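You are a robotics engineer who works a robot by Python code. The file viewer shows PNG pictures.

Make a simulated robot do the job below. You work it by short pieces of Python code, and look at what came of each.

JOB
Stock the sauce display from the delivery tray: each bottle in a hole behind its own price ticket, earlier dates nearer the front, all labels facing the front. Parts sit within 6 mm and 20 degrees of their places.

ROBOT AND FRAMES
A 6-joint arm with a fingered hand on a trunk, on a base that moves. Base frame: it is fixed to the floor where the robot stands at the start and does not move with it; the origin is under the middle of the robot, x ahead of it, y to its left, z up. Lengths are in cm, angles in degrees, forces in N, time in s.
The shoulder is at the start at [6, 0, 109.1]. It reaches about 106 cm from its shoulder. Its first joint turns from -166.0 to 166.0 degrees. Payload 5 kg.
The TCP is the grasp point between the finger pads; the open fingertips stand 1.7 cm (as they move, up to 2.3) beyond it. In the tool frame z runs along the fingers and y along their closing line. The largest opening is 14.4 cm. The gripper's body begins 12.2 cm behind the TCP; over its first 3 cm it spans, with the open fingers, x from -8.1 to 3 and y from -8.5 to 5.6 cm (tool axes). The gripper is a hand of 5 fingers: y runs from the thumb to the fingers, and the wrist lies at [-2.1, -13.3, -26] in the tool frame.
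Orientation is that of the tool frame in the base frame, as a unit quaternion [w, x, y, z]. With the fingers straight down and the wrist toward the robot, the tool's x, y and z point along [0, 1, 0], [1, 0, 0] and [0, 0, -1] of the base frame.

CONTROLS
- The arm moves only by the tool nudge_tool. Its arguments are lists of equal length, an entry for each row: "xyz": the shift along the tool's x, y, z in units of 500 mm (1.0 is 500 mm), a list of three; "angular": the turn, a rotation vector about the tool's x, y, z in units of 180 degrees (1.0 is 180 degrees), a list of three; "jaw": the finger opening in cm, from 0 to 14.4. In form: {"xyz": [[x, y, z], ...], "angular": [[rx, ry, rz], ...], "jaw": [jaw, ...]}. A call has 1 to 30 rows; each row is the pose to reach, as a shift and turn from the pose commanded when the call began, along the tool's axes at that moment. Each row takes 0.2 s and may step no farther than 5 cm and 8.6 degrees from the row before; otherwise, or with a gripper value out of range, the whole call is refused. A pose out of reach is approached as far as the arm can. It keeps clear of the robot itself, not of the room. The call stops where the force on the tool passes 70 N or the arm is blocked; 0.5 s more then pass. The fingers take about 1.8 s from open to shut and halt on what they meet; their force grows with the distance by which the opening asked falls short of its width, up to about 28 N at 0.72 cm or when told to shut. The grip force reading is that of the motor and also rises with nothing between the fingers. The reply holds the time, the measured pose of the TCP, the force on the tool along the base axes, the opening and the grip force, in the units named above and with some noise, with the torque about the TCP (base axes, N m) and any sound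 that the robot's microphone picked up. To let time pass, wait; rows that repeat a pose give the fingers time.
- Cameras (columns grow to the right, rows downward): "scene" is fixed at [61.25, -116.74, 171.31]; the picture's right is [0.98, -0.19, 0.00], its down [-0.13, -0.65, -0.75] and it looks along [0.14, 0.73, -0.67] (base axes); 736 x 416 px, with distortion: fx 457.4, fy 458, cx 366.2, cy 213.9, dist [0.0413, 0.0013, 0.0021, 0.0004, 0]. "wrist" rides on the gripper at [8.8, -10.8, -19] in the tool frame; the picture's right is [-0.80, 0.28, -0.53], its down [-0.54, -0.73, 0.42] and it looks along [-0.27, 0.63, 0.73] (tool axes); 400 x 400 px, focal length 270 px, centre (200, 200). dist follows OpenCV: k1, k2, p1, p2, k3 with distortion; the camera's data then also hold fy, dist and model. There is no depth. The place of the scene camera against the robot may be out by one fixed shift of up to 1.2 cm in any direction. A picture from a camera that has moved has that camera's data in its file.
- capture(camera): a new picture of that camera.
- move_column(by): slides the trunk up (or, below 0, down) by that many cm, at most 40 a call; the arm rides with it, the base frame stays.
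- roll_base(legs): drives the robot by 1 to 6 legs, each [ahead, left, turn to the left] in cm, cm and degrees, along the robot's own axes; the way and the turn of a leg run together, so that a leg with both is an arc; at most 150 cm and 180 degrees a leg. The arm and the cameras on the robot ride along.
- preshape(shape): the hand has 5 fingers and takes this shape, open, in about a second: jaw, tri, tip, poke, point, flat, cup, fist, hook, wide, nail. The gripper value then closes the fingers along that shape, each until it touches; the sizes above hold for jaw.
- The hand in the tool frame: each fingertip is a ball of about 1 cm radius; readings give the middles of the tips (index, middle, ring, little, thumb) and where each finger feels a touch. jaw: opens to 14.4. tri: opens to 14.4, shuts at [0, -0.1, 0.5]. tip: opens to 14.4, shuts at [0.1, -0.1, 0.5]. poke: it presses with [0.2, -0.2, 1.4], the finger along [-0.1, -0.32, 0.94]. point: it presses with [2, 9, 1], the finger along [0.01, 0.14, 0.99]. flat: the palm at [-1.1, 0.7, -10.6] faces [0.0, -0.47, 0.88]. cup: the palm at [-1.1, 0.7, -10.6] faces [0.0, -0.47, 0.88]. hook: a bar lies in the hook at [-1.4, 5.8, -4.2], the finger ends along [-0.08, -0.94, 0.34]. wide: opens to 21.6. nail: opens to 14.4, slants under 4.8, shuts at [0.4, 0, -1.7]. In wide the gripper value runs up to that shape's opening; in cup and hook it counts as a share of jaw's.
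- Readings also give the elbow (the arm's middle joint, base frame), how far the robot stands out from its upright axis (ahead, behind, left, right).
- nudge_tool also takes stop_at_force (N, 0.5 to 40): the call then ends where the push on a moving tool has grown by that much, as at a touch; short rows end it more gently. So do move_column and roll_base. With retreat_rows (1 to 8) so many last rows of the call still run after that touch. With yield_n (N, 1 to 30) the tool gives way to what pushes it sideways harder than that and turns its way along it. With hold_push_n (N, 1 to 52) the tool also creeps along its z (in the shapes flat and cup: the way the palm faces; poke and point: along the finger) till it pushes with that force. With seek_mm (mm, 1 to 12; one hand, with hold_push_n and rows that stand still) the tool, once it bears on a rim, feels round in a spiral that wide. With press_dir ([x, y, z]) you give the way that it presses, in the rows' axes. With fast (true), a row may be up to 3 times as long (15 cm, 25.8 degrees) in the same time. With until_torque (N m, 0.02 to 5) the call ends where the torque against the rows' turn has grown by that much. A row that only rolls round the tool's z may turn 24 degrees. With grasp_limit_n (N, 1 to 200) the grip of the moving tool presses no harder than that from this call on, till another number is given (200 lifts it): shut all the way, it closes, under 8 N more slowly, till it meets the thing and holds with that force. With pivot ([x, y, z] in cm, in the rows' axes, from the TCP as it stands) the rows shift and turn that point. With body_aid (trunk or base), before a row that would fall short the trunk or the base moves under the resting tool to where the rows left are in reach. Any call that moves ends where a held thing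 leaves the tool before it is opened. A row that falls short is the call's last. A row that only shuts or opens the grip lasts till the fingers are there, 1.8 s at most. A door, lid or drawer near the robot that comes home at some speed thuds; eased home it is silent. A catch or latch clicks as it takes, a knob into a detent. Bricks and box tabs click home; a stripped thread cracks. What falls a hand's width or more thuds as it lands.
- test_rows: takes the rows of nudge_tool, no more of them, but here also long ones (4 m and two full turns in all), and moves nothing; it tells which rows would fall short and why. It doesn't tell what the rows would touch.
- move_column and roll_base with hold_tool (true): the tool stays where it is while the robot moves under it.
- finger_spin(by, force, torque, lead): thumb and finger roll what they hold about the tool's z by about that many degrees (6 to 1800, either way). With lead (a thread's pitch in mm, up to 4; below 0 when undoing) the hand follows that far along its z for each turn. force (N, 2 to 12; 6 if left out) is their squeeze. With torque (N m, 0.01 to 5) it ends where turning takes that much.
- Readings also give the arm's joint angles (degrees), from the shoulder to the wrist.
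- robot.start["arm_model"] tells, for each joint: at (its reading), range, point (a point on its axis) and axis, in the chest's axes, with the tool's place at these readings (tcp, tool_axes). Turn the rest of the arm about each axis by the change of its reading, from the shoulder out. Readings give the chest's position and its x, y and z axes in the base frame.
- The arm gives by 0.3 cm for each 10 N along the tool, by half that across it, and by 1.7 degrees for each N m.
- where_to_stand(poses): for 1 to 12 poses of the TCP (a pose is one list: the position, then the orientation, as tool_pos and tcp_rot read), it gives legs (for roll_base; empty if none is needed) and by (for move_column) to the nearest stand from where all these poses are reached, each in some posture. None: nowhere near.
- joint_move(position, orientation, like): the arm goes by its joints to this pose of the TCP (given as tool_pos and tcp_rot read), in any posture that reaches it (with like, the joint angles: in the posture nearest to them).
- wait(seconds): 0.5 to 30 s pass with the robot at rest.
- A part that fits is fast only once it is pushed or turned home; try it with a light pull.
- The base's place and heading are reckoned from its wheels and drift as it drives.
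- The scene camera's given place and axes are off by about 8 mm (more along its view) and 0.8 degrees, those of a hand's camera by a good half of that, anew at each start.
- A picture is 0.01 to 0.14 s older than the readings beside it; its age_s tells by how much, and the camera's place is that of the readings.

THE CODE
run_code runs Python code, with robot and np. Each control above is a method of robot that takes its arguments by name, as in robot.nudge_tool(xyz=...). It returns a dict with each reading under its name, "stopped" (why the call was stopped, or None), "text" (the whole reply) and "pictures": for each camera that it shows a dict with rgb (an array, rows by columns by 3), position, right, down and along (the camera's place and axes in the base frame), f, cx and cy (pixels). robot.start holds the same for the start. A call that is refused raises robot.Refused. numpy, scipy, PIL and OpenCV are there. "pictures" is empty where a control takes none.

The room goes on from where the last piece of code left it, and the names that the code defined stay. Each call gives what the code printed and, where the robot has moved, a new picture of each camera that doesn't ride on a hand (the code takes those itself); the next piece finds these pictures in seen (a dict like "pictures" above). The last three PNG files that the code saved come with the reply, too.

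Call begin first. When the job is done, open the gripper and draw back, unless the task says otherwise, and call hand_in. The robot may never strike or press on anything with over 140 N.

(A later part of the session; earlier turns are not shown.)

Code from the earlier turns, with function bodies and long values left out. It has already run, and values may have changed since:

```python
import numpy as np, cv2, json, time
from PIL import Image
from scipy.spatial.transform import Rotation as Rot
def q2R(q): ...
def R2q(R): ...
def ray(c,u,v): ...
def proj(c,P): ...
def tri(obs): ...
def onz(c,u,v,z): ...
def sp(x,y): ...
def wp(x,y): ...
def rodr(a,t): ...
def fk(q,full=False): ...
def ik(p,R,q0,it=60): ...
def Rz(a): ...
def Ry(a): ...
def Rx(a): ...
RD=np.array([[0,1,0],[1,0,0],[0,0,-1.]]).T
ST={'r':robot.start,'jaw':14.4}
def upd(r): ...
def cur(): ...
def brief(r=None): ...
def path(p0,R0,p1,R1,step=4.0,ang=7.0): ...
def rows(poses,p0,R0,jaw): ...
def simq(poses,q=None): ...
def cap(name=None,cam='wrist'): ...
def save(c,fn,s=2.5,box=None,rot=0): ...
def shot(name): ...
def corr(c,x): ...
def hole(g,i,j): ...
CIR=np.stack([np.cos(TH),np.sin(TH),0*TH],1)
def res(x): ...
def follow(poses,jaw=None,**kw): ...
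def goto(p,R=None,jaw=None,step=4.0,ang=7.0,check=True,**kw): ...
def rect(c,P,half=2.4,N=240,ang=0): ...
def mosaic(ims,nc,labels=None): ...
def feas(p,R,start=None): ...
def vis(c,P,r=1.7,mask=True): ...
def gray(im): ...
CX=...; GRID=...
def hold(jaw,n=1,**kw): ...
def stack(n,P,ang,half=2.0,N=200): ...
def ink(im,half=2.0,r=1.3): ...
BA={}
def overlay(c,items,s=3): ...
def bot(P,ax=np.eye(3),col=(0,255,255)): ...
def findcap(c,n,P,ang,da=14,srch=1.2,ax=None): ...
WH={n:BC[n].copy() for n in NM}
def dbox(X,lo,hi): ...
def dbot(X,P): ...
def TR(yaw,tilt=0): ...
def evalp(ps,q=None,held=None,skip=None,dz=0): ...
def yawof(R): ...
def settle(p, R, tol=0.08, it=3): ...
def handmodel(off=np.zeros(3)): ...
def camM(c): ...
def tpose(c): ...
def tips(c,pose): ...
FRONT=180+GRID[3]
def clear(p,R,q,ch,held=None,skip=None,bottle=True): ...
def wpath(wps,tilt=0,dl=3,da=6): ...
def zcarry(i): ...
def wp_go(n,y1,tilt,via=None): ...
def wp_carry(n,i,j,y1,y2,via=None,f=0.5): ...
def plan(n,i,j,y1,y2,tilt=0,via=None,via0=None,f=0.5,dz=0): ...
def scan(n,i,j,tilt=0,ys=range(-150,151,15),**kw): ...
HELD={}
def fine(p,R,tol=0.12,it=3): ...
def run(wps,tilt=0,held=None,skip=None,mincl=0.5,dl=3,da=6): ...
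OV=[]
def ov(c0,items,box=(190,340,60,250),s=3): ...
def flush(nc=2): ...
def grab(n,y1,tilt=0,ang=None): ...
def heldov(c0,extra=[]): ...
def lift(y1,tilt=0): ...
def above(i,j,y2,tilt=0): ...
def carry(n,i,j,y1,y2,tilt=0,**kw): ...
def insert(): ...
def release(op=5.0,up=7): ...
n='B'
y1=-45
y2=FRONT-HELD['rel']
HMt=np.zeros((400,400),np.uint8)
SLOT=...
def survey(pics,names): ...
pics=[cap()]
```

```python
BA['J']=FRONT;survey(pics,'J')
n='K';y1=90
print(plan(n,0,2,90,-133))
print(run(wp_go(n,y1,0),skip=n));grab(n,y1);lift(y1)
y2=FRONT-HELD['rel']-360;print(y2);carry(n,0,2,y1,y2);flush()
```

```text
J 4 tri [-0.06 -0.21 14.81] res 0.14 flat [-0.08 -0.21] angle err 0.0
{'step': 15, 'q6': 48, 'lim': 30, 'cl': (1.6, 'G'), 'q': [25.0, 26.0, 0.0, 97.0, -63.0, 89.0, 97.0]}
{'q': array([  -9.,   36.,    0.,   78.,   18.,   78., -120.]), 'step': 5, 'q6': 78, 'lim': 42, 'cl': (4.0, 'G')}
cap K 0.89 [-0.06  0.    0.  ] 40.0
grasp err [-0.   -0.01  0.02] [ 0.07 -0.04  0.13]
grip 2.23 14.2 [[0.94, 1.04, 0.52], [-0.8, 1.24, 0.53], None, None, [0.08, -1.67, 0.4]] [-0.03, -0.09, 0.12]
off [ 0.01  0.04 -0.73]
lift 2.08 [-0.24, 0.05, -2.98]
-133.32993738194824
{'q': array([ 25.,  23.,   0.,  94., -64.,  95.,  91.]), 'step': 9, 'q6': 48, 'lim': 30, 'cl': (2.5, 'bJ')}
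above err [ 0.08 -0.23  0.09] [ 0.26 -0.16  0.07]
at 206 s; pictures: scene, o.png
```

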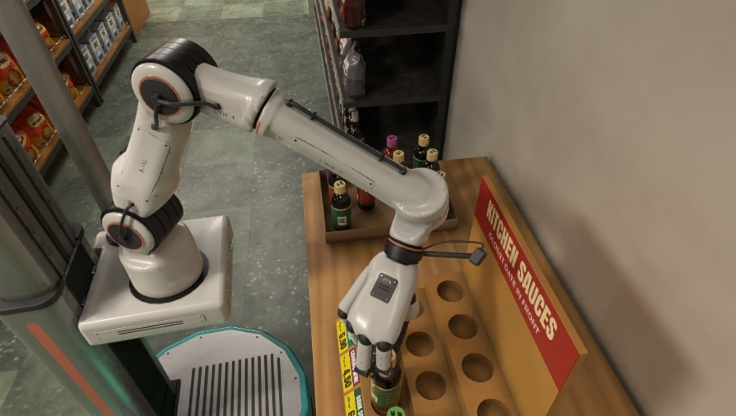

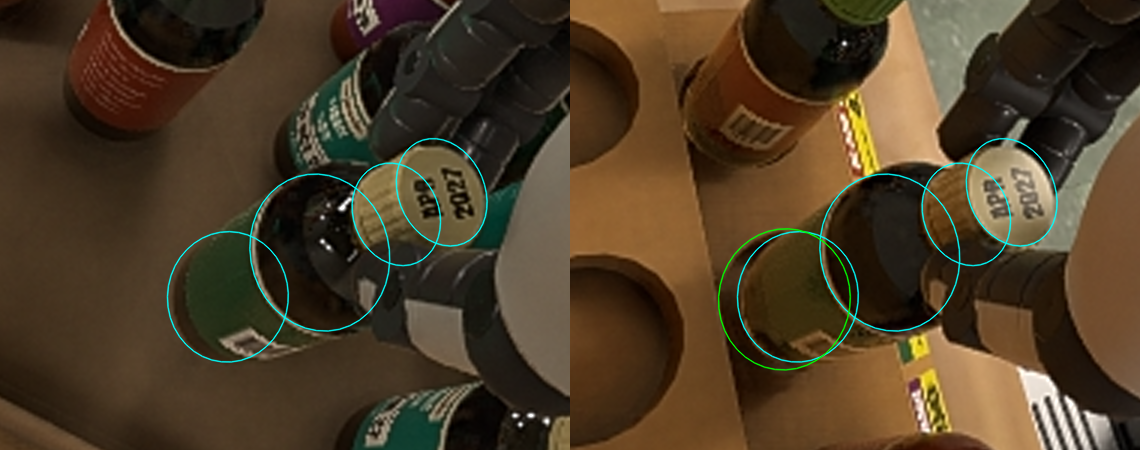

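```python
def release(op=5.0,up=7):
    n=HELD['n'];Hh=HELD['H'];hold(3.4,2);hold(op,2)
    goto(ST['cmd'][0]+[0,0,up],step=1.5);WH[n]=Hh+[0,0,14.8]
    c0=cap();f=findcap(corr(c0,CX),n,WH[n],HELD['rel']+ST['yaw']);print('placed',n,round(f[0],2),(f[1]-Hh).round(2),'angle err',round((f[2]-FRONT+180)%360-180,1))
    BA[n]=(f[2] if f[0]>0.7 else HELD['rel']+ST['yaw'])%360;ov(c0,bot(WH[n])+[(Hh+CIR*3.02,(0,255,0))])
for k in 'JB':WH[k]=hole(GRID,*SLOT[k])+[0,0,14.8]
insert();release();flush()
for dz in(0,8):
    print(dz);scan('H',0,0,ys=range(-70,91,10),dz=dz)
```

```text
STOPPED/OFF stopped in row 9: the force on the tool changed by as much as was asked; the commanded pose now lies on the row's line, as far along as the tool got [-0.17  0.1   1.18]
cap rel hole [-1.000e-02  6.000e-02  1.503e+01] [-0.31, 0.14, -2.27]
force [-0.31, 0.03, 2.06]
placed K 0.94 [-0.11  0.13 14.8 ] angle err 0.0
0
H 60 -158 {'step': 24, 'q6': 37, 'lim': 11, 'cl': (0.7, 'D'), 'q': [10.0, 26.0, 0.0, 95.0, -54.0, 111.0, 118.0]}
8
H -50 92 {'step': 38, 'q6': 35, 'lim': 5, 'cl': (1.6, 'J'), 'q': [33.0, 31.0, 0.0, 100.0, 5.0, 88.0, -166.0]}
H -10 -228 {'step': 11, 'q6': 40, 'lim': 7, 'cl': (2.4, 'G'), 'q': [25.0, 38.0, 0.0, 90.0, -20.0, 106.0, 165.0]}
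H 0 -218 {'step': 13, 'q6': 31, 'lim': 14, 'cl': (2.3, 'G'), 'q': [22.0, 38.0, 0.0, 89.0, -25.0, 108.0, 158.0]}
H 10 -208 {'step': 17, 'q6': 25, 'lim': 16, 'cl': (2.6, 'G'), 'q': [20.0, 39.0, 0.0, 88.0, -30.0, 109.0, 151.0]}
H 20 -198 {'step': 20, 'q6': 22, 'lim': 16, 'cl': (2.8, 'bD'), 'q': [18.0, 38.0, 0.0, 89.0, -35.0, 109.0, 145.0]}
H 30 -188 {'step': 20, 'q6': 24, 'lim': 18, 'cl': (2.8, 'bD'), 'q': [16.0, 38.0, 0.0, 90.0, -39.0, 108.0, 139.0]}
H 40 -178 {'step': 22, 'q6': 26, 'lim': 21, 'cl': (2.2, 'D'), 'q': [14.0, 36.0, 0.0, 92.0, -43.0, 106.0, 134.0]}
H 50 -168 {'step': 21, 'q6': 25, 'lim': 21, 'cl': (1.3, 'D'), 'q': [12.0, 35.0, 0.0, 94.0, -46.0, 103.0, 130.0]}
H 60 -158 {'step': 23, 'q6': 24, 'lim': 20, 'cl': (0.7, 'D'), 'q': [10.0, 33.0, 0.0, 98.0, -49.0, 99.0, 126.0]}
H 70 -148 {'step': 22, 'q6': 24, 'lim': 19, 'cl': (0.3, 'D'), 'q': [8.0, 31.0, 0.0, 101.0, -51.0, 95.0, 123.0]}
at 222 s; pictures: scene, o.png
```

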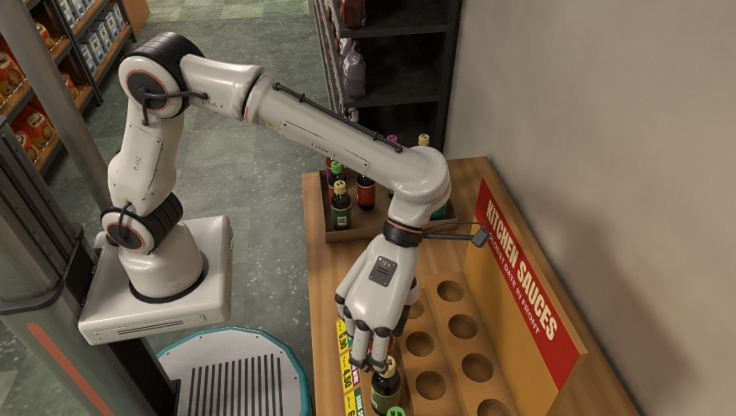

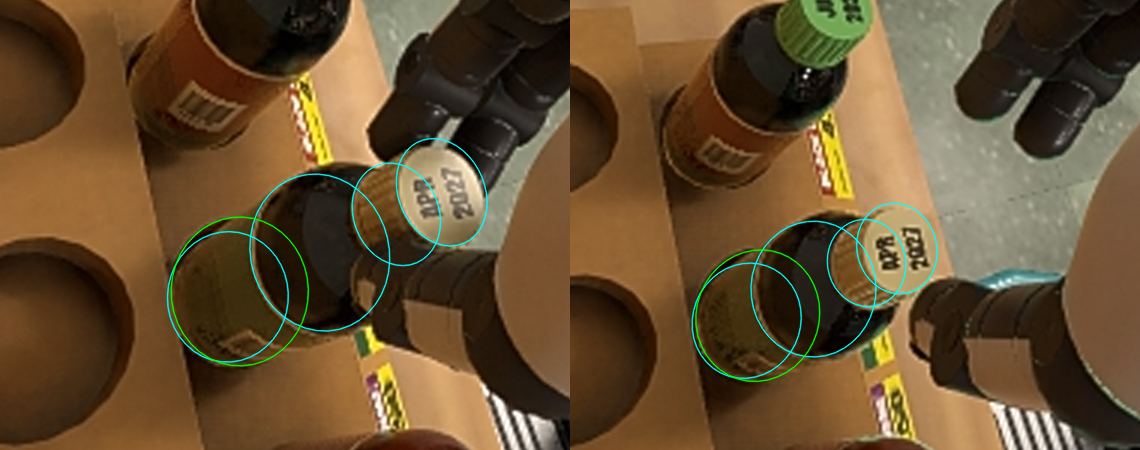

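```python
for a,b in [(-20,50),(-10,50),(-25,45),(0,60),(10,60)]:print(a,b,plan('H',0,0,a,b))
```

```text
-20 50 {'step': 25, 'q6': 48, 'lim': 31, 'cl': (2.8, 'bD'), 'q': [37.0, 12.0, 0.0, 115.0, 25.0, 70.0, -132.0]}
-10 50 {'step': 22, 'q6': 47, 'lim': 32, 'cl': (2.4, 'G'), 'q': [37.0, 12.0, 0.0, 115.0, 25.0, 70.0, -132.0]}
-25 45 {'step': 27, 'q6': 49, 'lim': 30, 'cl': (2.8, 'bD'), 'q': [37.0, 11.0, 0.0, 117.0, 28.0, 66.0, -128.0]}
0 60 {'step': 19, 'q6': 39, 'lim': 32, 'cl': (2.3, 'G'), 'q': [37.0, 16.0, 0.0, 111.0, 19.0, 77.0, -140.0]}
10 60 {'step': 17, 'q6': 33, 'lim': 32, 'cl': (2.6, 'G'), 'q': [37.0, 16.0, 0.0, 111.0, 19.0, 77.0, -140.0]}
at 222 s; pictures: none, as the robot has not moved
```

```python
n='H';y1=-10
print(run(wp_go(n,y1,0),skip=n));grab(n,y1);lift(y1)
y2=55;carry(n,0,0,y1,y2);flush()
```

```text
{'q': array([-28.,  41.,   0.,  69., -46.,  51.,  43.]), 'step': 6, 'q6': 51, 'lim': 39, 'cl': (4.6, 'G')}
cap H 0.95 [-0.23  0.18  0.  ] 35.0
grasp err [-0.01 -0.    0.02] [ 0.07 -0.2  -0.05]
grip 2.32 20.3 [[0.94, 1.42, 0.51], [-0.81, 1.68, 0.51], None, None, [-0.23, -1.45, 0.45]] [0.06, -0.03, 0.11]
off [-0.    0.03 -0.78]
lift 2.35 [0.15, -0.23, -3.2]
{'q': array([  37.,   10.,    0.,  110.,   18.,   79., -134.]), 'step': 13, 'q6': 48, 'lim': 33, 'cl': (2.5, 'bD')}
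above err [0.17 0.03 0.05] [ 0.38  0.08 -0.11]
at 247 s; pictures: scene, o.png
```

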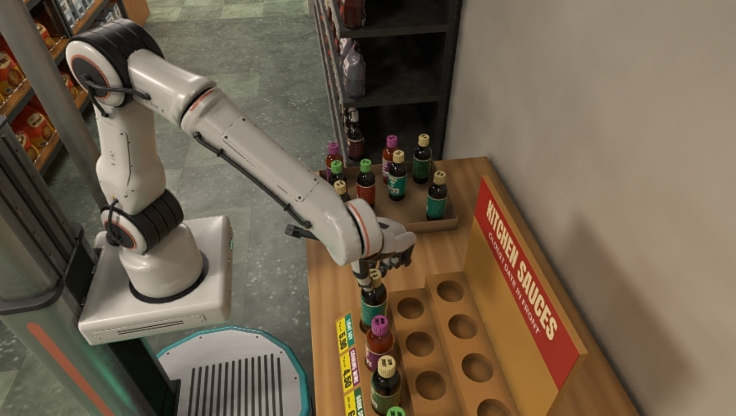

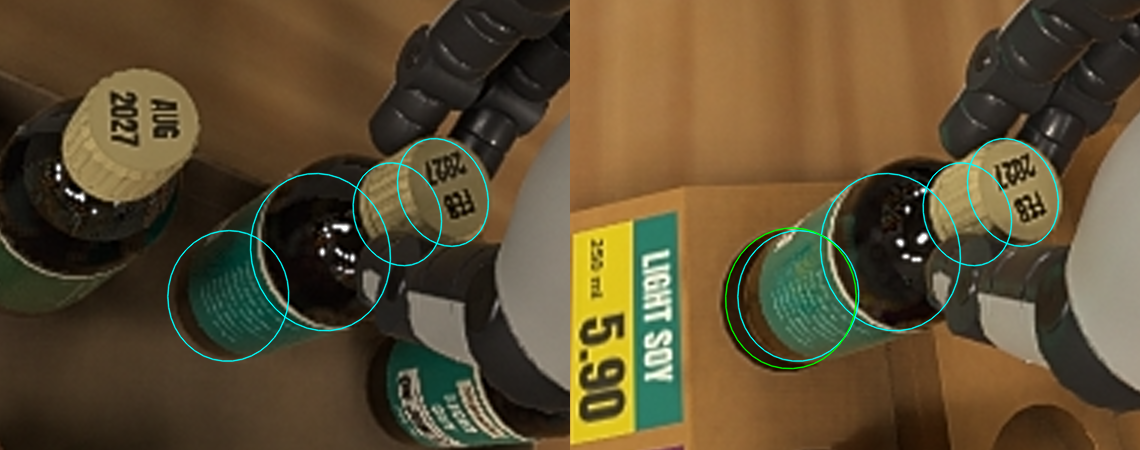

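```python
insert();release(up=4.5);flush()
D=FRONT-BA['H'];print(D)
P=WH['H']
for a in (-45,-35,-25,-15):
    print(a,evalp(wpath([(ST['cmd'][0],ST['yaw']),(P+[0,0,3.5],a),(P-[0,0,.75],a),(P-[0,0,.3],a+D)]),skip='H'))
```

```text
STOPPED/OFF stopped in row 10: the force on the tool changed by as much as was asked; the commanded pose now lies on the row's line, as far along as the tool got [0.08 0.14 1.27]
cap rel hole [-1.000e-02  5.000e-02  1.502e+01] [-0.02, -0.26, -3.17]
force [-0.7, -0.89, 1.88]
placed H 0.94 [ 0.15  0.08 14.8 ] angle err -72.7
72.67006261805176
-45 {'q': array([  36.,    5.,    0.,  124.,   36.,   53., -113.]), 'step': 26, 'q6': 14, 'lim': 10, 'cl': (3.1, 'J')}
-35 {'q': array([  37.,    8.,    0.,  120.,   31.,   61., -122.]), 'step': 27, 'q6': 14, 'lim': 10, 'cl': (3.8, 'J')}
-25 {'q': array([  37.,   11.,    0.,  116.,   26.,   68., -130.]), 'step': 27, 'q6': 14, 'lim': 10, 'cl': (4.0, 'J')}
-15 {'q': array([  37.,   15.,    0.,  111.,   20.,   76., -138.]), 'step': 18, 'q6': 17, 'lim': 11, 'cl': (3.3, 'J')}
at 259 s; pictures: scene, o.png
```

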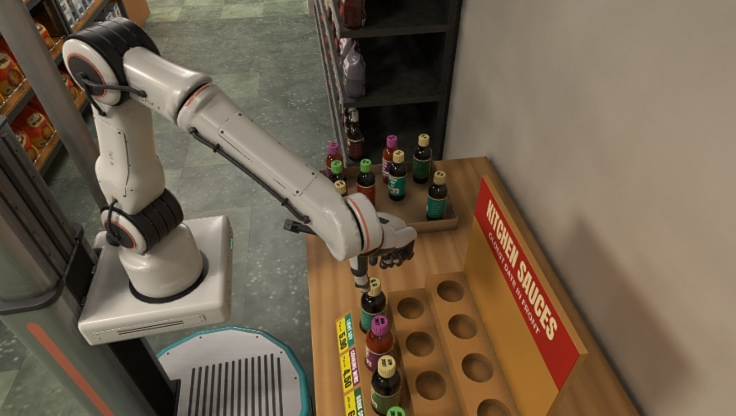

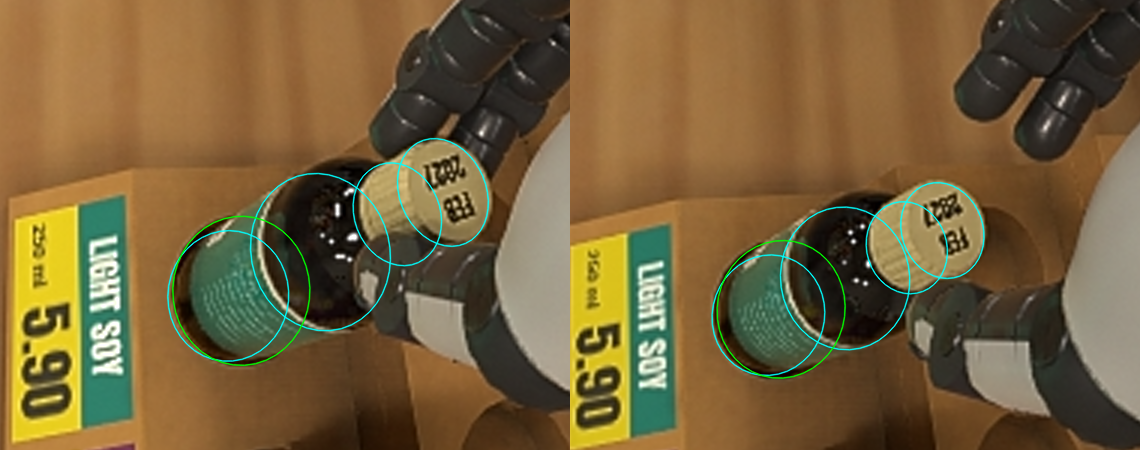

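```python
n='H';y1=-6
print(run([(ST['cmd'][0],ST['yaw']),(WH[n]+[0,0,3.5],y1)],skip=n))
grab(n,y1);G=HELD['G']
goto(G+[0,0,3.2],TR(y1),step=0.6);r=hold(0,3);print(r['mean force'],r['grip_width']);heldov(cap())
y2=FRONT-HELD['rel'];print(y2)
print(run([(ST['cmd'][0],y1),(ST['cmd'][0],y2)],held=n,da=4));above(0,0,y2);insert();release();flush()
scan('F',1,3,ys=range(-90,31,15));scan('L',1,0,ys=range(-60,31,15));scan('A',1,1,ys=range(-105,1,15));scan('D',1,2,ys=range(-60,31,15))
```

```text
{'q': array([ 29.,  -8.,   0., 132.,  26.,  29., -58.]), 'step': 12, 'q6': 29, 'lim': 15, 'cl': (5.2, 'J')}
cap H 0.9 [ 0.25 -0.02  0.  ] 104.0
grasp err [ 0.01 -0.03 -0.16] [-0.14  0.03 -0.14]
grip 2.16 14.2 [[0.92, 1.36, 0.61], [-0.76, 1.21, 0.46], None, None, [0.13, -1.71, 0.39]] [0.03, -0.11, 0.2]
off [-0.05  0.07 -0.62]
[-0.02, 0.03, -3.02] 2.17
66.67006261805176
{'q': array([  36.,   16.,    0.,  106.,   13.,   86., -144.]), 'step': 8, 'q6': 31, 'lim': 15, 'cl': (3.6, 'J')}
above err [-0.08  0.05  0.05] [-0.05  0.11 -0.36]
STOPPED/OFF stopped in row 13: the force on the tool changed by as much as was asked; the commanded pose now lies on the row's line, as far along as the tool got [0.19 0.05 0.87]
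cap rel hole [ 0.05 -0.04 14.74] [0.13, 0.45, -2.85]
force [0.23, -0.35, 1.17]
placed H 0.94 [-0.06 -0.36 14.8 ] angle err 0.0
F -90 -63 {'step': 28, 'q6': 37, 'lim': 14, 'cl': (3.0, 'bE'), 'q': [38.0, 21.0, 0.0, 96.0, -39.0, 37.0, 37.0]}
F -75 -48 {'step': 27, 'q6': 30, 'lim': 24, 'cl': (3.0, 'bE'), 'q': [42.0, 21.0, 0.0, 97.0, -17.0, 30.0, 6.0]}
F -60 -33 {'step': 31, 'q6': 32, 'lim': 24, 'cl': (3.0, 'bE'), 'q': [45.0, 22.0, 0.0, 95.0, 7.0, 32.0, -31.0]}
F -45 -18 {'step': 34, 'q6': 40, 'lim': 24, 'cl': (3.0, 'bE'), 'q': [48.0, 24.0, 0.0, 91.0, 21.0, 41.0, -62.0]}
F -30 -3 {'step': 32, 'q6': 38, 'lim': 25, 'cl': (2.1, 'E'), 'q': [51.0, 28.0, 0.0, 85.0, 24.0, 53.0, -84.0]}
F -15 12 {'step': 28, 'q6': 36, 'lim': 25, 'cl': (1.3, 'E'), 'q': [52.0, 34.0, 0.0, 77.0, 21.0, 68.0, -101.0]}
F 0 27 {'step': 25, 'q6': 31, 'lim': 26, 'cl': (1.1, 'E'), 'q': [53.0, 40.0, 0.0, 67.0, 15.0, 83.0, -116.0]}
F 15 42 {'step': 31, 'q6': 19, 'lim': 15, 'cl': (1.5, 'E'), 'q': [52.0, 47.0, 0.0, 55.0, 7.0, 99.0, -131.0]}
L -60 -27 {'step': 27, 'q6': 25, 'lim': 25, 'cl': (3.3, 'bH'), 'q': [18.0, 2.0, 0.0, 121.0, -23.0, 25.0, 17.0]}
L -45 -12 {'step': 26, 'q6': 25, 'lim': 25, 'cl': (3.3, 'bH'), 'q': [22.0, 3.0, 0.0, 120.0, 10.0, 25.0, -30.0]}
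L -30 3 {'step': 25, 'q6': 34, 'lim': 27, 'cl': (3.3, 'bH'), 'q': [26.0, 6.0, 0.0, 117.0, 28.0, 34.0, -66.0]}
L -15 18 {'step': 20, 'q6': 36, 'lim': 28, 'cl': (3.3, 'bH'), 'q': [29.0, 9.0, 0.0, 112.0, 31.0, 47.0, -89.0]}
L 0 33 {'step': 19, 'q6': 29, 'lim': 30, 'cl': (3.3, 'bH'), 'q': [31.0, 14.0, 0.0, 106.0, 28.0, 60.0, -106.0]}
L 15 48 {'step': 16, 'q6': 25, 'lim': 30, 'cl': (3.3, 'bH'), 'q': [32.0, 19.0, 0.0, 99.0, 22.0, 73.0, -120.0]}
L 30 63 {'step': 12, 'q6': 31, 'lim': 30, 'cl': (3.3, 'bH'), 'q': [32.0, 25.0, 0.0, 91.0, 14.0, 86.0, -134.0]}
A -75 29 {'step': 30, 'q6': 42, 'lim': 17, 'cl': (1.7, 'E'), 'q': [40.0, 20.0, 0.0, 98.0, 25.0, 65.0, -109.0]}
A -60 44 {'step': 31, 'q6': 42, 'lim': 23, 'cl': (2.3, 'E'), 'q': [40.0, 25.0, 0.0, 90.0, 19.0, 78.0, -123.0]}
A -45 59 {'step': 29, 'q6': 40, 'lim': 23, 'cl': (3.3, 'bJ'), 'q': [39.0, 31.0, 0.0, 82.0, 11.0, 92.0, -137.0]}
A -30 74 {'step': 28, 'q6': 39, 'lim': 17, 'cl': (3.3, 'bJ'), 'q': [38.0, 36.0, 0.0, 73.0, 1.0, 105.0, -152.0]}
D 0 65 {'step': 22, 'q6': 37, 'lim': 17, 'cl': (2.3, 'C'), 'q': [45.0, 44.0, 0.0, 61.0, -1.0, 109.0, -150.0]}
at 288 s; pictures: scene, o.png
```

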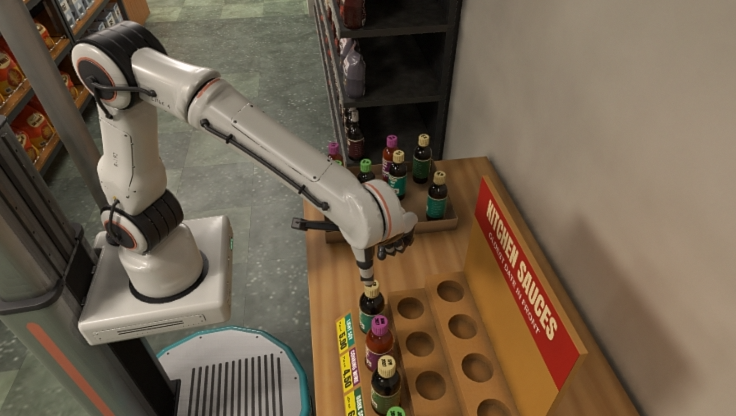

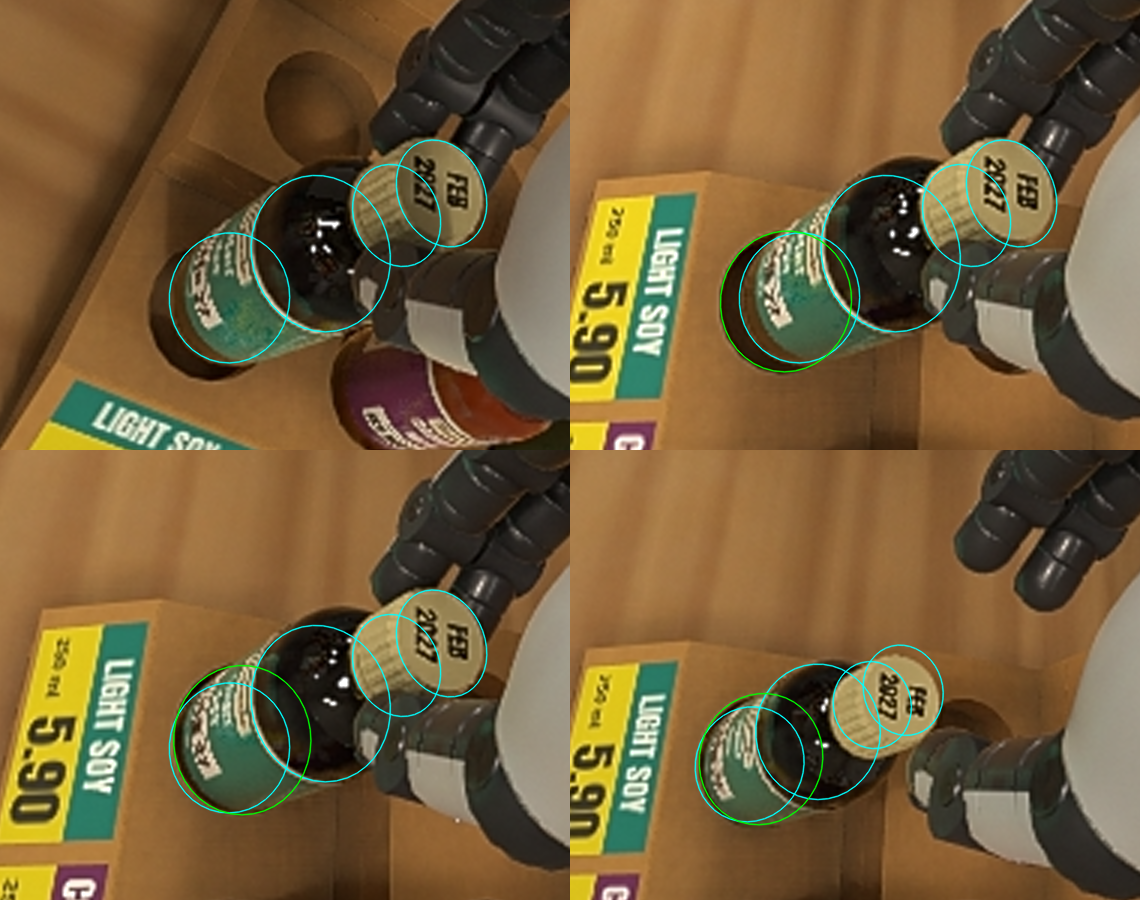

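```python
run([(ST['cmd'][0],ST['yaw']),([76,-52,110],30)])
for dz in (0,7):
    print('dz',dz)
    scan('F',1,3,ys=[-60,-45,-30],dz=dz);scan('D',1,2,ys=range(-45,11,10),dz=dz);scan('A',1,1,ys=[-75,-60,-45],dz=dz);scan('L',1,0,ys=[-30,-15,0],dz=dz)
```

```text
dz 0
F -60 -33 {'step': 28, 'q6': 32, 'lim': 24, 'cl': (3.0, 'bE'), 'q': [45.0, 22.0, 0.0, 95.0, 7.0, 32.0, -31.0]}
F -45 -18 {'step': 30, 'q6': 41, 'lim': 24, 'cl': (3.0, 'bE'), 'q': [48.0, 24.0, 0.0, 91.0, 21.0, 41.0, -62.0]}
F -30 -3 {'step': 34, 'q6': 41, 'lim': 24, 'cl': (2.1, 'E'), 'q': [51.0, 29.0, 0.0, 85.0, 24.0, 53.0, -84.0]}
D -5 60 {'step': 25, 'q6': 38, 'lim': 25, 'cl': (2.2, 'C'), 'q': [46.0, 42.0, 0.0, 64.0, 3.0, 104.0, -144.0]}
D 5 70 {'step': 26, 'q6': 37, 'lim': 5, 'cl': (2.4, 'C'), 'q': [45.0, 46.0, 0.0, 57.0, -5.0, 115.0, -155.0]}
A -75 29 {'step': 27, 'q6': 42, 'lim': 17, 'cl': (1.7, 'E'), 'q': [40.0, 20.0, 0.0, 98.0, 25.0, 65.0, -109.0]}
A -60 44 {'step': 28, 'q6': 42, 'lim': 24, 'cl': (2.3, 'E'), 'q': [40.0, 25.0, 0.0, 90.0, 19.0, 78.0, -123.0]}
A -45 59 {'step': 30, 'q6': 43, 'lim': 24, 'cl': (3.3, 'bJ'), 'q': [39.0, 31.0, 0.0, 82.0, 10.0, 92.0, -137.0]}
L -30 3 {'step': 34, 'q6': 34, 'lim': 24, 'cl': (3.3, 'bH'), 'q': [26.0, 6.0, 0.0, 117.0, 28.0, 34.0, -66.0]}
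L -15 18 {'step': 27, 'q6': 38, 'lim': 25, 'cl': (3.3, 'bH'), 'q': [29.0, 10.0, 0.0, 112.0, 31.0, 47.0, -89.0]}
L 0 33 {'step': 20, 'q6': 29, 'lim': 26, 'cl': (3.3, 'bH'), 'q': [31.0, 14.0, 0.0, 106.0, 28.0, 60.0, -106.0]}
dz 7
F -60 -33 {'step': 35, 'q6': 22, 'lim': 17, 'cl': (3.0, 'bE'), 'q': [45.0, 27.0, 0.0, 99.0, 16.0, 22.0, -36.0]}
F -45 -18 {'step': 38, 'q6': 30, 'lim': 17, 'cl': (3.0, 'bE'), 'q': [48.0, 29.0, 0.0, 95.0, 31.0, 33.0, -69.0]}
F -30 -3 {'step': 42, 'q6': 29, 'lim': 17, 'cl': (2.1, 'E'), 'q': [51.0, 33.0, 0.0, 89.0, 32.0, 46.0, -89.0]}
D -25 40 {'step': 38, 'q6': 28, 'lim': 18, 'cl': (2.9, 'C'), 'q': [47.0, 38.0, 0.0, 81.0, 20.0, 77.0, -128.0]}
D -15 50 {'step': 31, 'q6': 27, 'lim': 18, 'cl': (2.4, 'C'), 'q': [46.0, 41.0, 0.0, 75.0, 14.0, 86.0, -136.0]}
D -5 60 {'step': 25, 'q6': 26, 'lim': 19, 'cl': (2.2, 'C'), 'q': [46.0, 45.0, 0.0, 68.0, 7.0, 96.0, -145.0]}
D 5 70 {'step': 19, 'q6': 26, 'lim': 14, 'cl': (2.4, 'C'), 'q': [45.0, 49.0, 0.0, 62.0, 0.0, 105.0, -155.0]}
A -75 29 {'step': 32, 'q6': 30, 'lim': 16, 'cl': (1.7, 'E'), 'q': [40.0, 25.0, 0.0, 101.0, 32.0, 58.0, -114.0]}
A -60 44 {'step': 35, 'q6': 30, 'lim': 17, 'cl': (2.3, 'E'), 'q': [40.0, 30.0, 0.0, 93.0, 24.0, 71.0, -127.0]}
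A -45 59 {'step': 38, 'q6': 30, 'lim': 17, 'cl': (3.3, 'bJ'), 'q': [39.0, 35.0, 0.0, 85.0, 15.0, 84.0, -139.0]}
L -30 3 {'step': 42, 'q6': 26, 'lim': 17, 'cl': (3.3, 'bH'), 'q': [26.0, 12.0, 0.0, 120.0, 44.0, 26.0, -79.0]}
L -15 18 {'step': 31, 'q6': 26, 'lim': 18, 'cl': (3.3, 'bH'), 'q': [29.0, 15.0, 0.0, 115.0, 43.0, 39.0, -98.0]}
L 0 33 {'step': 22, 'q6': 22, 'lim': 19, 'cl': (3.3, 'bH'), 'q': [31.0, 20.0, 0.0, 109.0, 36.0, 52.0, -112.0]}
at 290 s; pictures: scene
```

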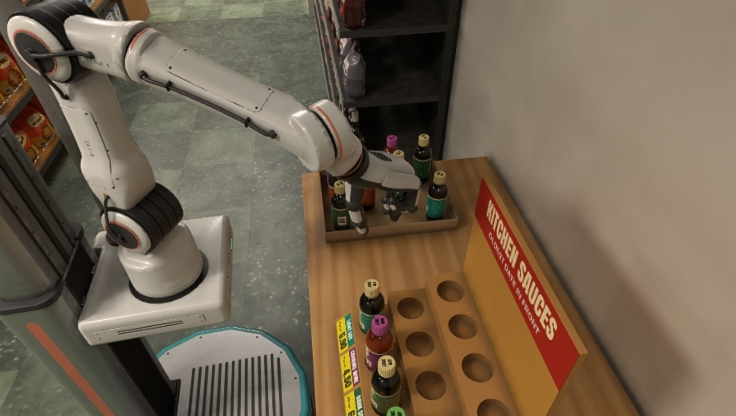

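```python
ims=[]
run([(ST['cmd'][0],ST['yaw']),([78,-36,108],-20)])
for n in 'IE':
    for off in [(6.5,-8,0),(6,-7,0),(7,-7.5,0)]:
        p=WH[n]-TR(-35)@np.array(off);p[2]=98
        run([(ST['cmd'][0],ST['yaw']),(p,-35)]);c=corr(cap(),CX);f=findcap(c,n,WH[n],BA[n]);print(n,f[0],(f[1]-WH[n]).round(2),f[2])
        ims.append(rect(c,f[1],1.8,320,f[2]-180))
Image.fromarray(mosaic(ims,3)).save('m.png')
```

```text
I 0.9580554366111755 [0.13 0.01 0.  ] 21.0
I 0.9466822147369385 [-0.14  0.03  0.  ] 21.0
I 0.9577556848526001 [0.01 0.09 0.  ] 21.0
E 0.9581603407859802 [-0.01  0.06  0.  ] 51.0
E 0.9654669165611267 [0.02 0.09 0.  ] 51.0
E 0.9693504571914673 [-0.03 -0.03  0.  ] 51.0
at 299 s; pictures: scene, m.png
```

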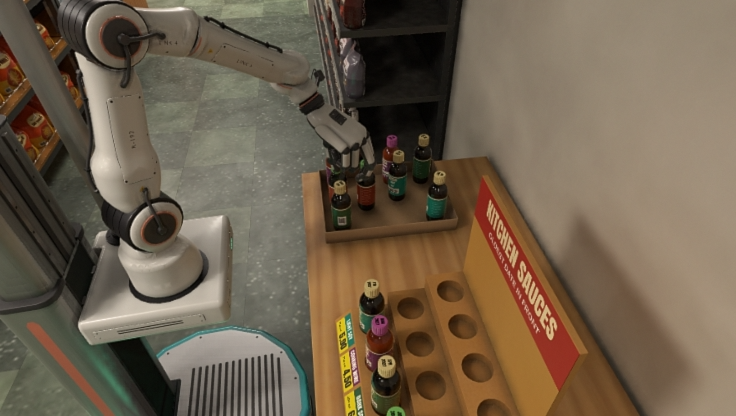

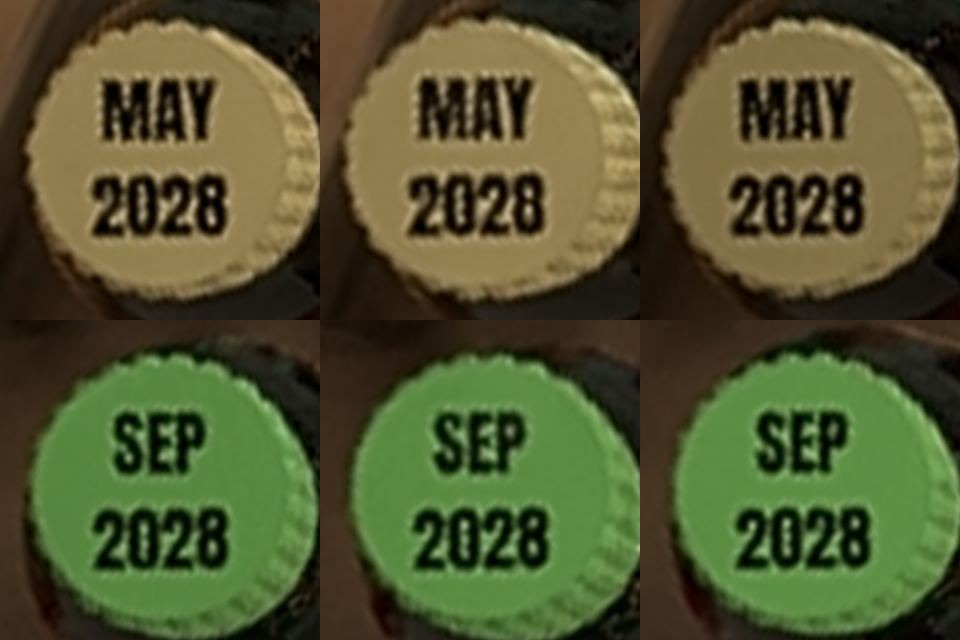

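```python
n='F';y1=-45
print(run([(ST['cmd'][0],ST['yaw']),([*WH[n][:2],99],y1),(WH[n]+[0,0,3.5],y1)],skip=n));grab(n,y1);lift(y1)
y2=FRONT-HELD['rel'];print(y2);carry(n,*SLOT[n],y1,y2)
try: insert();release()
finally: flush()
```

```text
{'q': array([-43.,  24.,   0.,  96., -63.,  77.,  86.]), 'step': 7, 'q6': 67, 'lim': 33, 'cl': (4.3, 'I')}
cap F 0.93 [-0.02 -0.03  0.  ] 150.0
grasp err [-0.02 -0.08 -0.02] [-0.02 -0.01  0.28]
grip 2.25 14.6 [[0.9, 1.42, 0.57], [-0.79, 1.46, 0.59], None, None, [0.08, -1.51, 0.37]] [0.14, 0.04, 0.46]
off [-0.07  0.1  -0.76]
lift 2.21 [-0.11, -0.07, -3.23]
-18.32993738194824
{'q': array([ 48.,  22.,   0.,  88.,  15.,  47., -59.]), 'step': 7, 'q6': 47, 'lim': 32, 'cl': (3.0, 'bE')}
above err [-0.03 -0.03  0.01] [ 0.02 -0.18  0.08]
STOPPED/OFF stopped in row 11: the force on the tool changed by as much as was asked; the commanded pose now lies on the row's line, as far along as the tool got [-0.01 -0.06  1.23]
cap rel hole [-0.16 -0.14 14.98] [0.0, 0.03, -0.98]
force [0.22, 0.09, -0.49]
placed F 0.93 [ 0.08  0.16 14.8 ] angle err 2.0
at 328 s; pictures: scene, o.png
```

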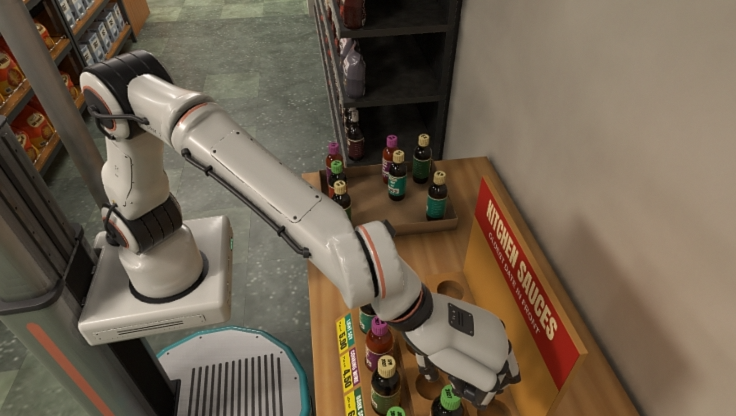

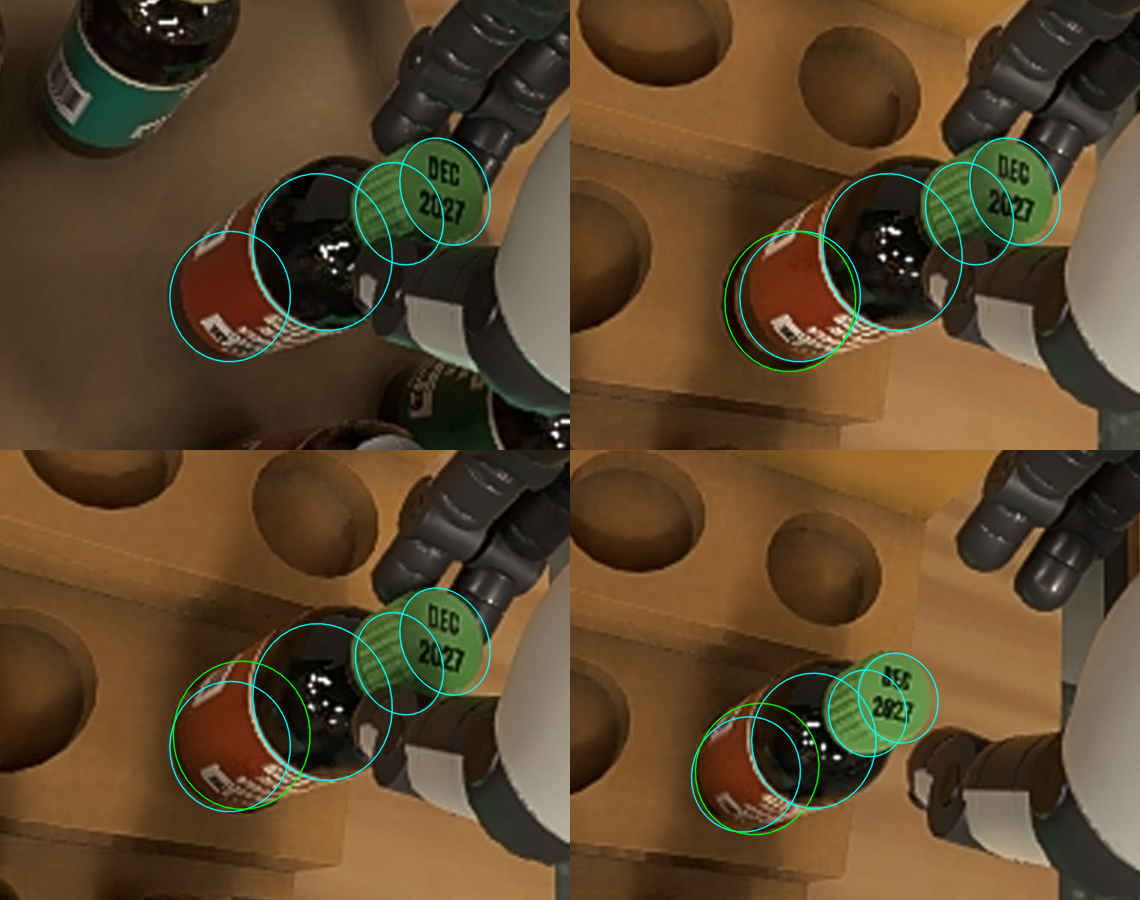

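```python
n='D';y1=-5
pl=plan(n,*SLOT[n],y1,y1+FRONT-BA[n]);print(pl);assert isinstance(pl,dict)
print(run(wp_go(n,y1,0),skip=n));grab(n,y1);lift(y1)
y2=FRONT-HELD['rel'];print(y2);carry(n,*SLOT[n],y1,y2)
try: insert();release()
finally: flush()
```

```text
{'step': 25, 'q6': 42, 'lim': 24, 'cl': (2.2, 'C'), 'q': [46.0, 41.0, 0.0, 65.0, 3.0, 104.0, -144.0]}
{'q': array([-33.,  49.,   0.,  57., -45.,  56.,  38.]), 'step': 9, 'q6': 42, 'lim': 24, 'cl': (4.6, 'C')}
cap D 0.95 [-0.07 -0.03  0.  ] 112.0
grasp err [-0.11  0.07  0.05] [ 0.02  0.09 -0.14]
grip 2.18 20.1 [[0.82, 1.54, 0.6], [-0.9, 1.31, 0.69], None, None, [0.08, -1.49, 0.41]] [0.11, -0.05, -0.11]
off [ 0.07 -0.05 -0.83]
lift 2.18 [-0.01, 0.03, -3.55]
59.67006261805176
{'q': array([  46.,   40.,    0.,   60.,   -1.,  111., -144.]), 'step': 16, 'q6': 49, 'lim': 25, 'cl': (3.3, 'bK')}
above err [-0.03  0.02 -0.1 ] [-0.1  -0.04 -0.09]
STOPPED/OFF stopped in row 10: the force on the tool changed by as much as was asked; the commanded pose now lies on the row's line, as far along as the tool got [0.04 0.14 1.28]
cap rel hole [-0.07 -0.12 15.22] [0.21, -0.07, -1.78]
force [0.17, -0.51, -0.31]
placed D 0.96 [ 0.16  0.02 14.8 ] angle err -2.0
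at 366 s; pictures: scene, o.png
```

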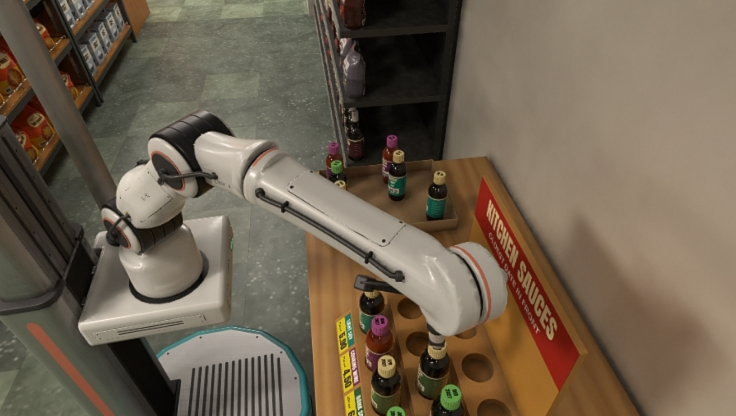

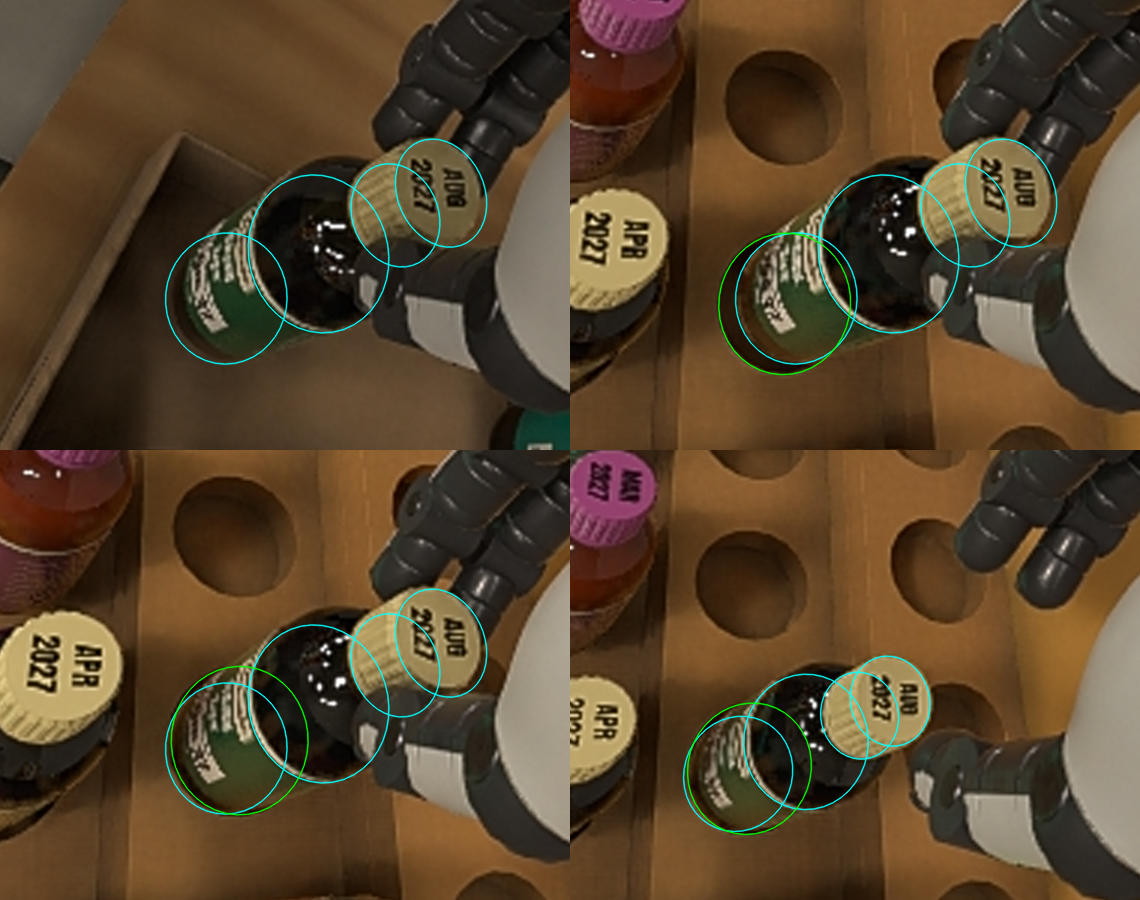

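```python
def whole(n,y1):
    pl=plan(n,*SLOT[n],y1,y1+FRONT-BA[n]);print(pl);assert isinstance(pl,dict)
    print(run(wp_go(n,y1,0),skip=n));grab(n,y1);lift(y1)
    y2=FRONT-HELD['rel'];print(y2);carry(n,*SLOT[n],y1,y2)
    try: insert();release()
    finally: flush()
whole('A',-55)
```

```text
{'step': 29, 'q6': 42, 'lim': 23, 'cl': (2.6, 'E'), 'q': [40.0, 27.0, 0.0, 88.0, 16.0, 83.0, -128.0]}
{'q': array([-56.,  33.,   0.,  83., -64.,  97.,  92.]), 'step': 17, 'q6': 42, 'lim': 23, 'cl': (4.0, 'header')}
cap A 0.9 [-0.1  -0.05  0.  ] 73.0
grasp err [-0.06  0.04  0.07] [0.09 0.23 0.17]
grip 2.51 13.1 [[0.9, 1.4, 0.52], [-0.78, 1.26, 0.51], None, None, [0.11, -1.61, 0.39]] [0.03, 0.0, 0.18]
off [-0.04 -0.01 -0.79]
lift 2.32 [-0.28, 0.16, -2.67]
48.67006261805176
{'q': array([  40.,   25.,    0.,   83.,   12.,   89., -126.]), 'step': 17, 'q6': 52, 'lim': 30, 'cl': (3.3, 'bJ')}
above err [0.08 0.07 0.04] [-0.07 -0.11  0.01]
STOPPED/OFF stopped in row 9: the force on the tool changed by as much as was asked; the commanded pose now lies on the row's line, as far along as the tool got [0.18 0.06 1.26]
cap rel hole [ 0.06 -0.03 15.04] [-0.41, -0.37, -1.99]
force [-0.25, -0.18, -0.63]
placed A 0.93 [-0.08 -0.08 14.8 ] angle err 2.0
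at 399 s; pictures: scene, o.png
```

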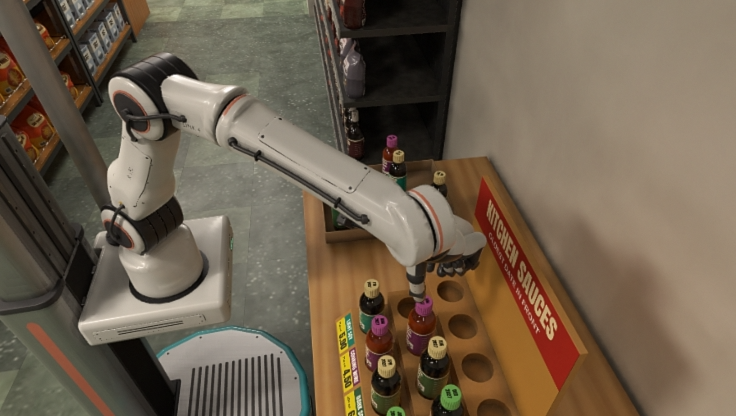

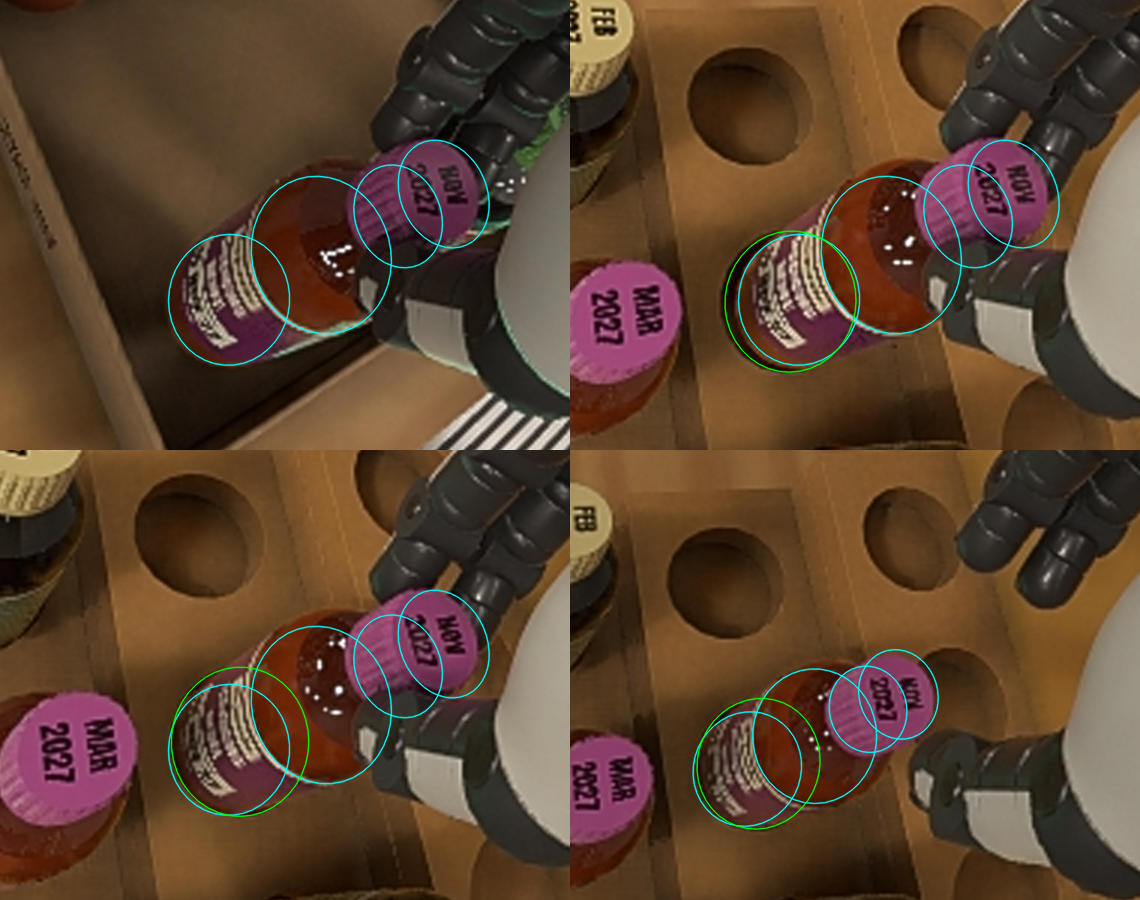

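```python
whole('L',-20)
```

```text
{'step': 21, 'q6': 37, 'lim': 26, 'cl': (3.3, 'bH'), 'q': [28.0, 8.0, 0.0, 114.0, 31.0, 42.0, -82.0]}
{'q': array([-21.,  34.,   0.,  81., -49.,  49.,  51.]), 'step': 13, 'q6': 37, 'lim': 26, 'cl': (4.1, 'header')}
cap L 0.96 [-0.06  0.05  0.  ] 144.0
grasp err [0.02 0.03 0.04] [ 0.16 -0.15 -0.12]
grip 2.37 15.7 [[0.76, 1.77, 0.54], [-0.83, 1.46, 0.5], None, None, [-0.13, -1.31, 0.39]] [-0.19, -0.18, 0.1]
off [ 0.02  0.07 -0.79]
lift 2.38 [0.09, -0.05, -3.34]
12.670062618051759
{'q': array([ 29.,   5.,   0., 110.,  24.,  49., -77.]), 'step': 11, 'q6': 49, 'lim': 31, 'cl': (3.3, 'bH')}
above err [ 0.05  0.02 -0.05] [ 0.12 -0.04 -0.15]
STOPPED/OFF stopped in row 10: the force on the tool changed by as much as was asked; the commanded pose now lies on the row's line, as far along as the tool got [-0.05  0.07  1.28]
cap rel hole [-0.12 -0.02 14.96] [-0.04, -0.35, -3.02]
force [-0.62, -0.35, 1.14]
placed L 0.95 [ 0.15 -0.17 14.8 ] angle err 0.0
at 432 s; pictures: scene, o.png
```

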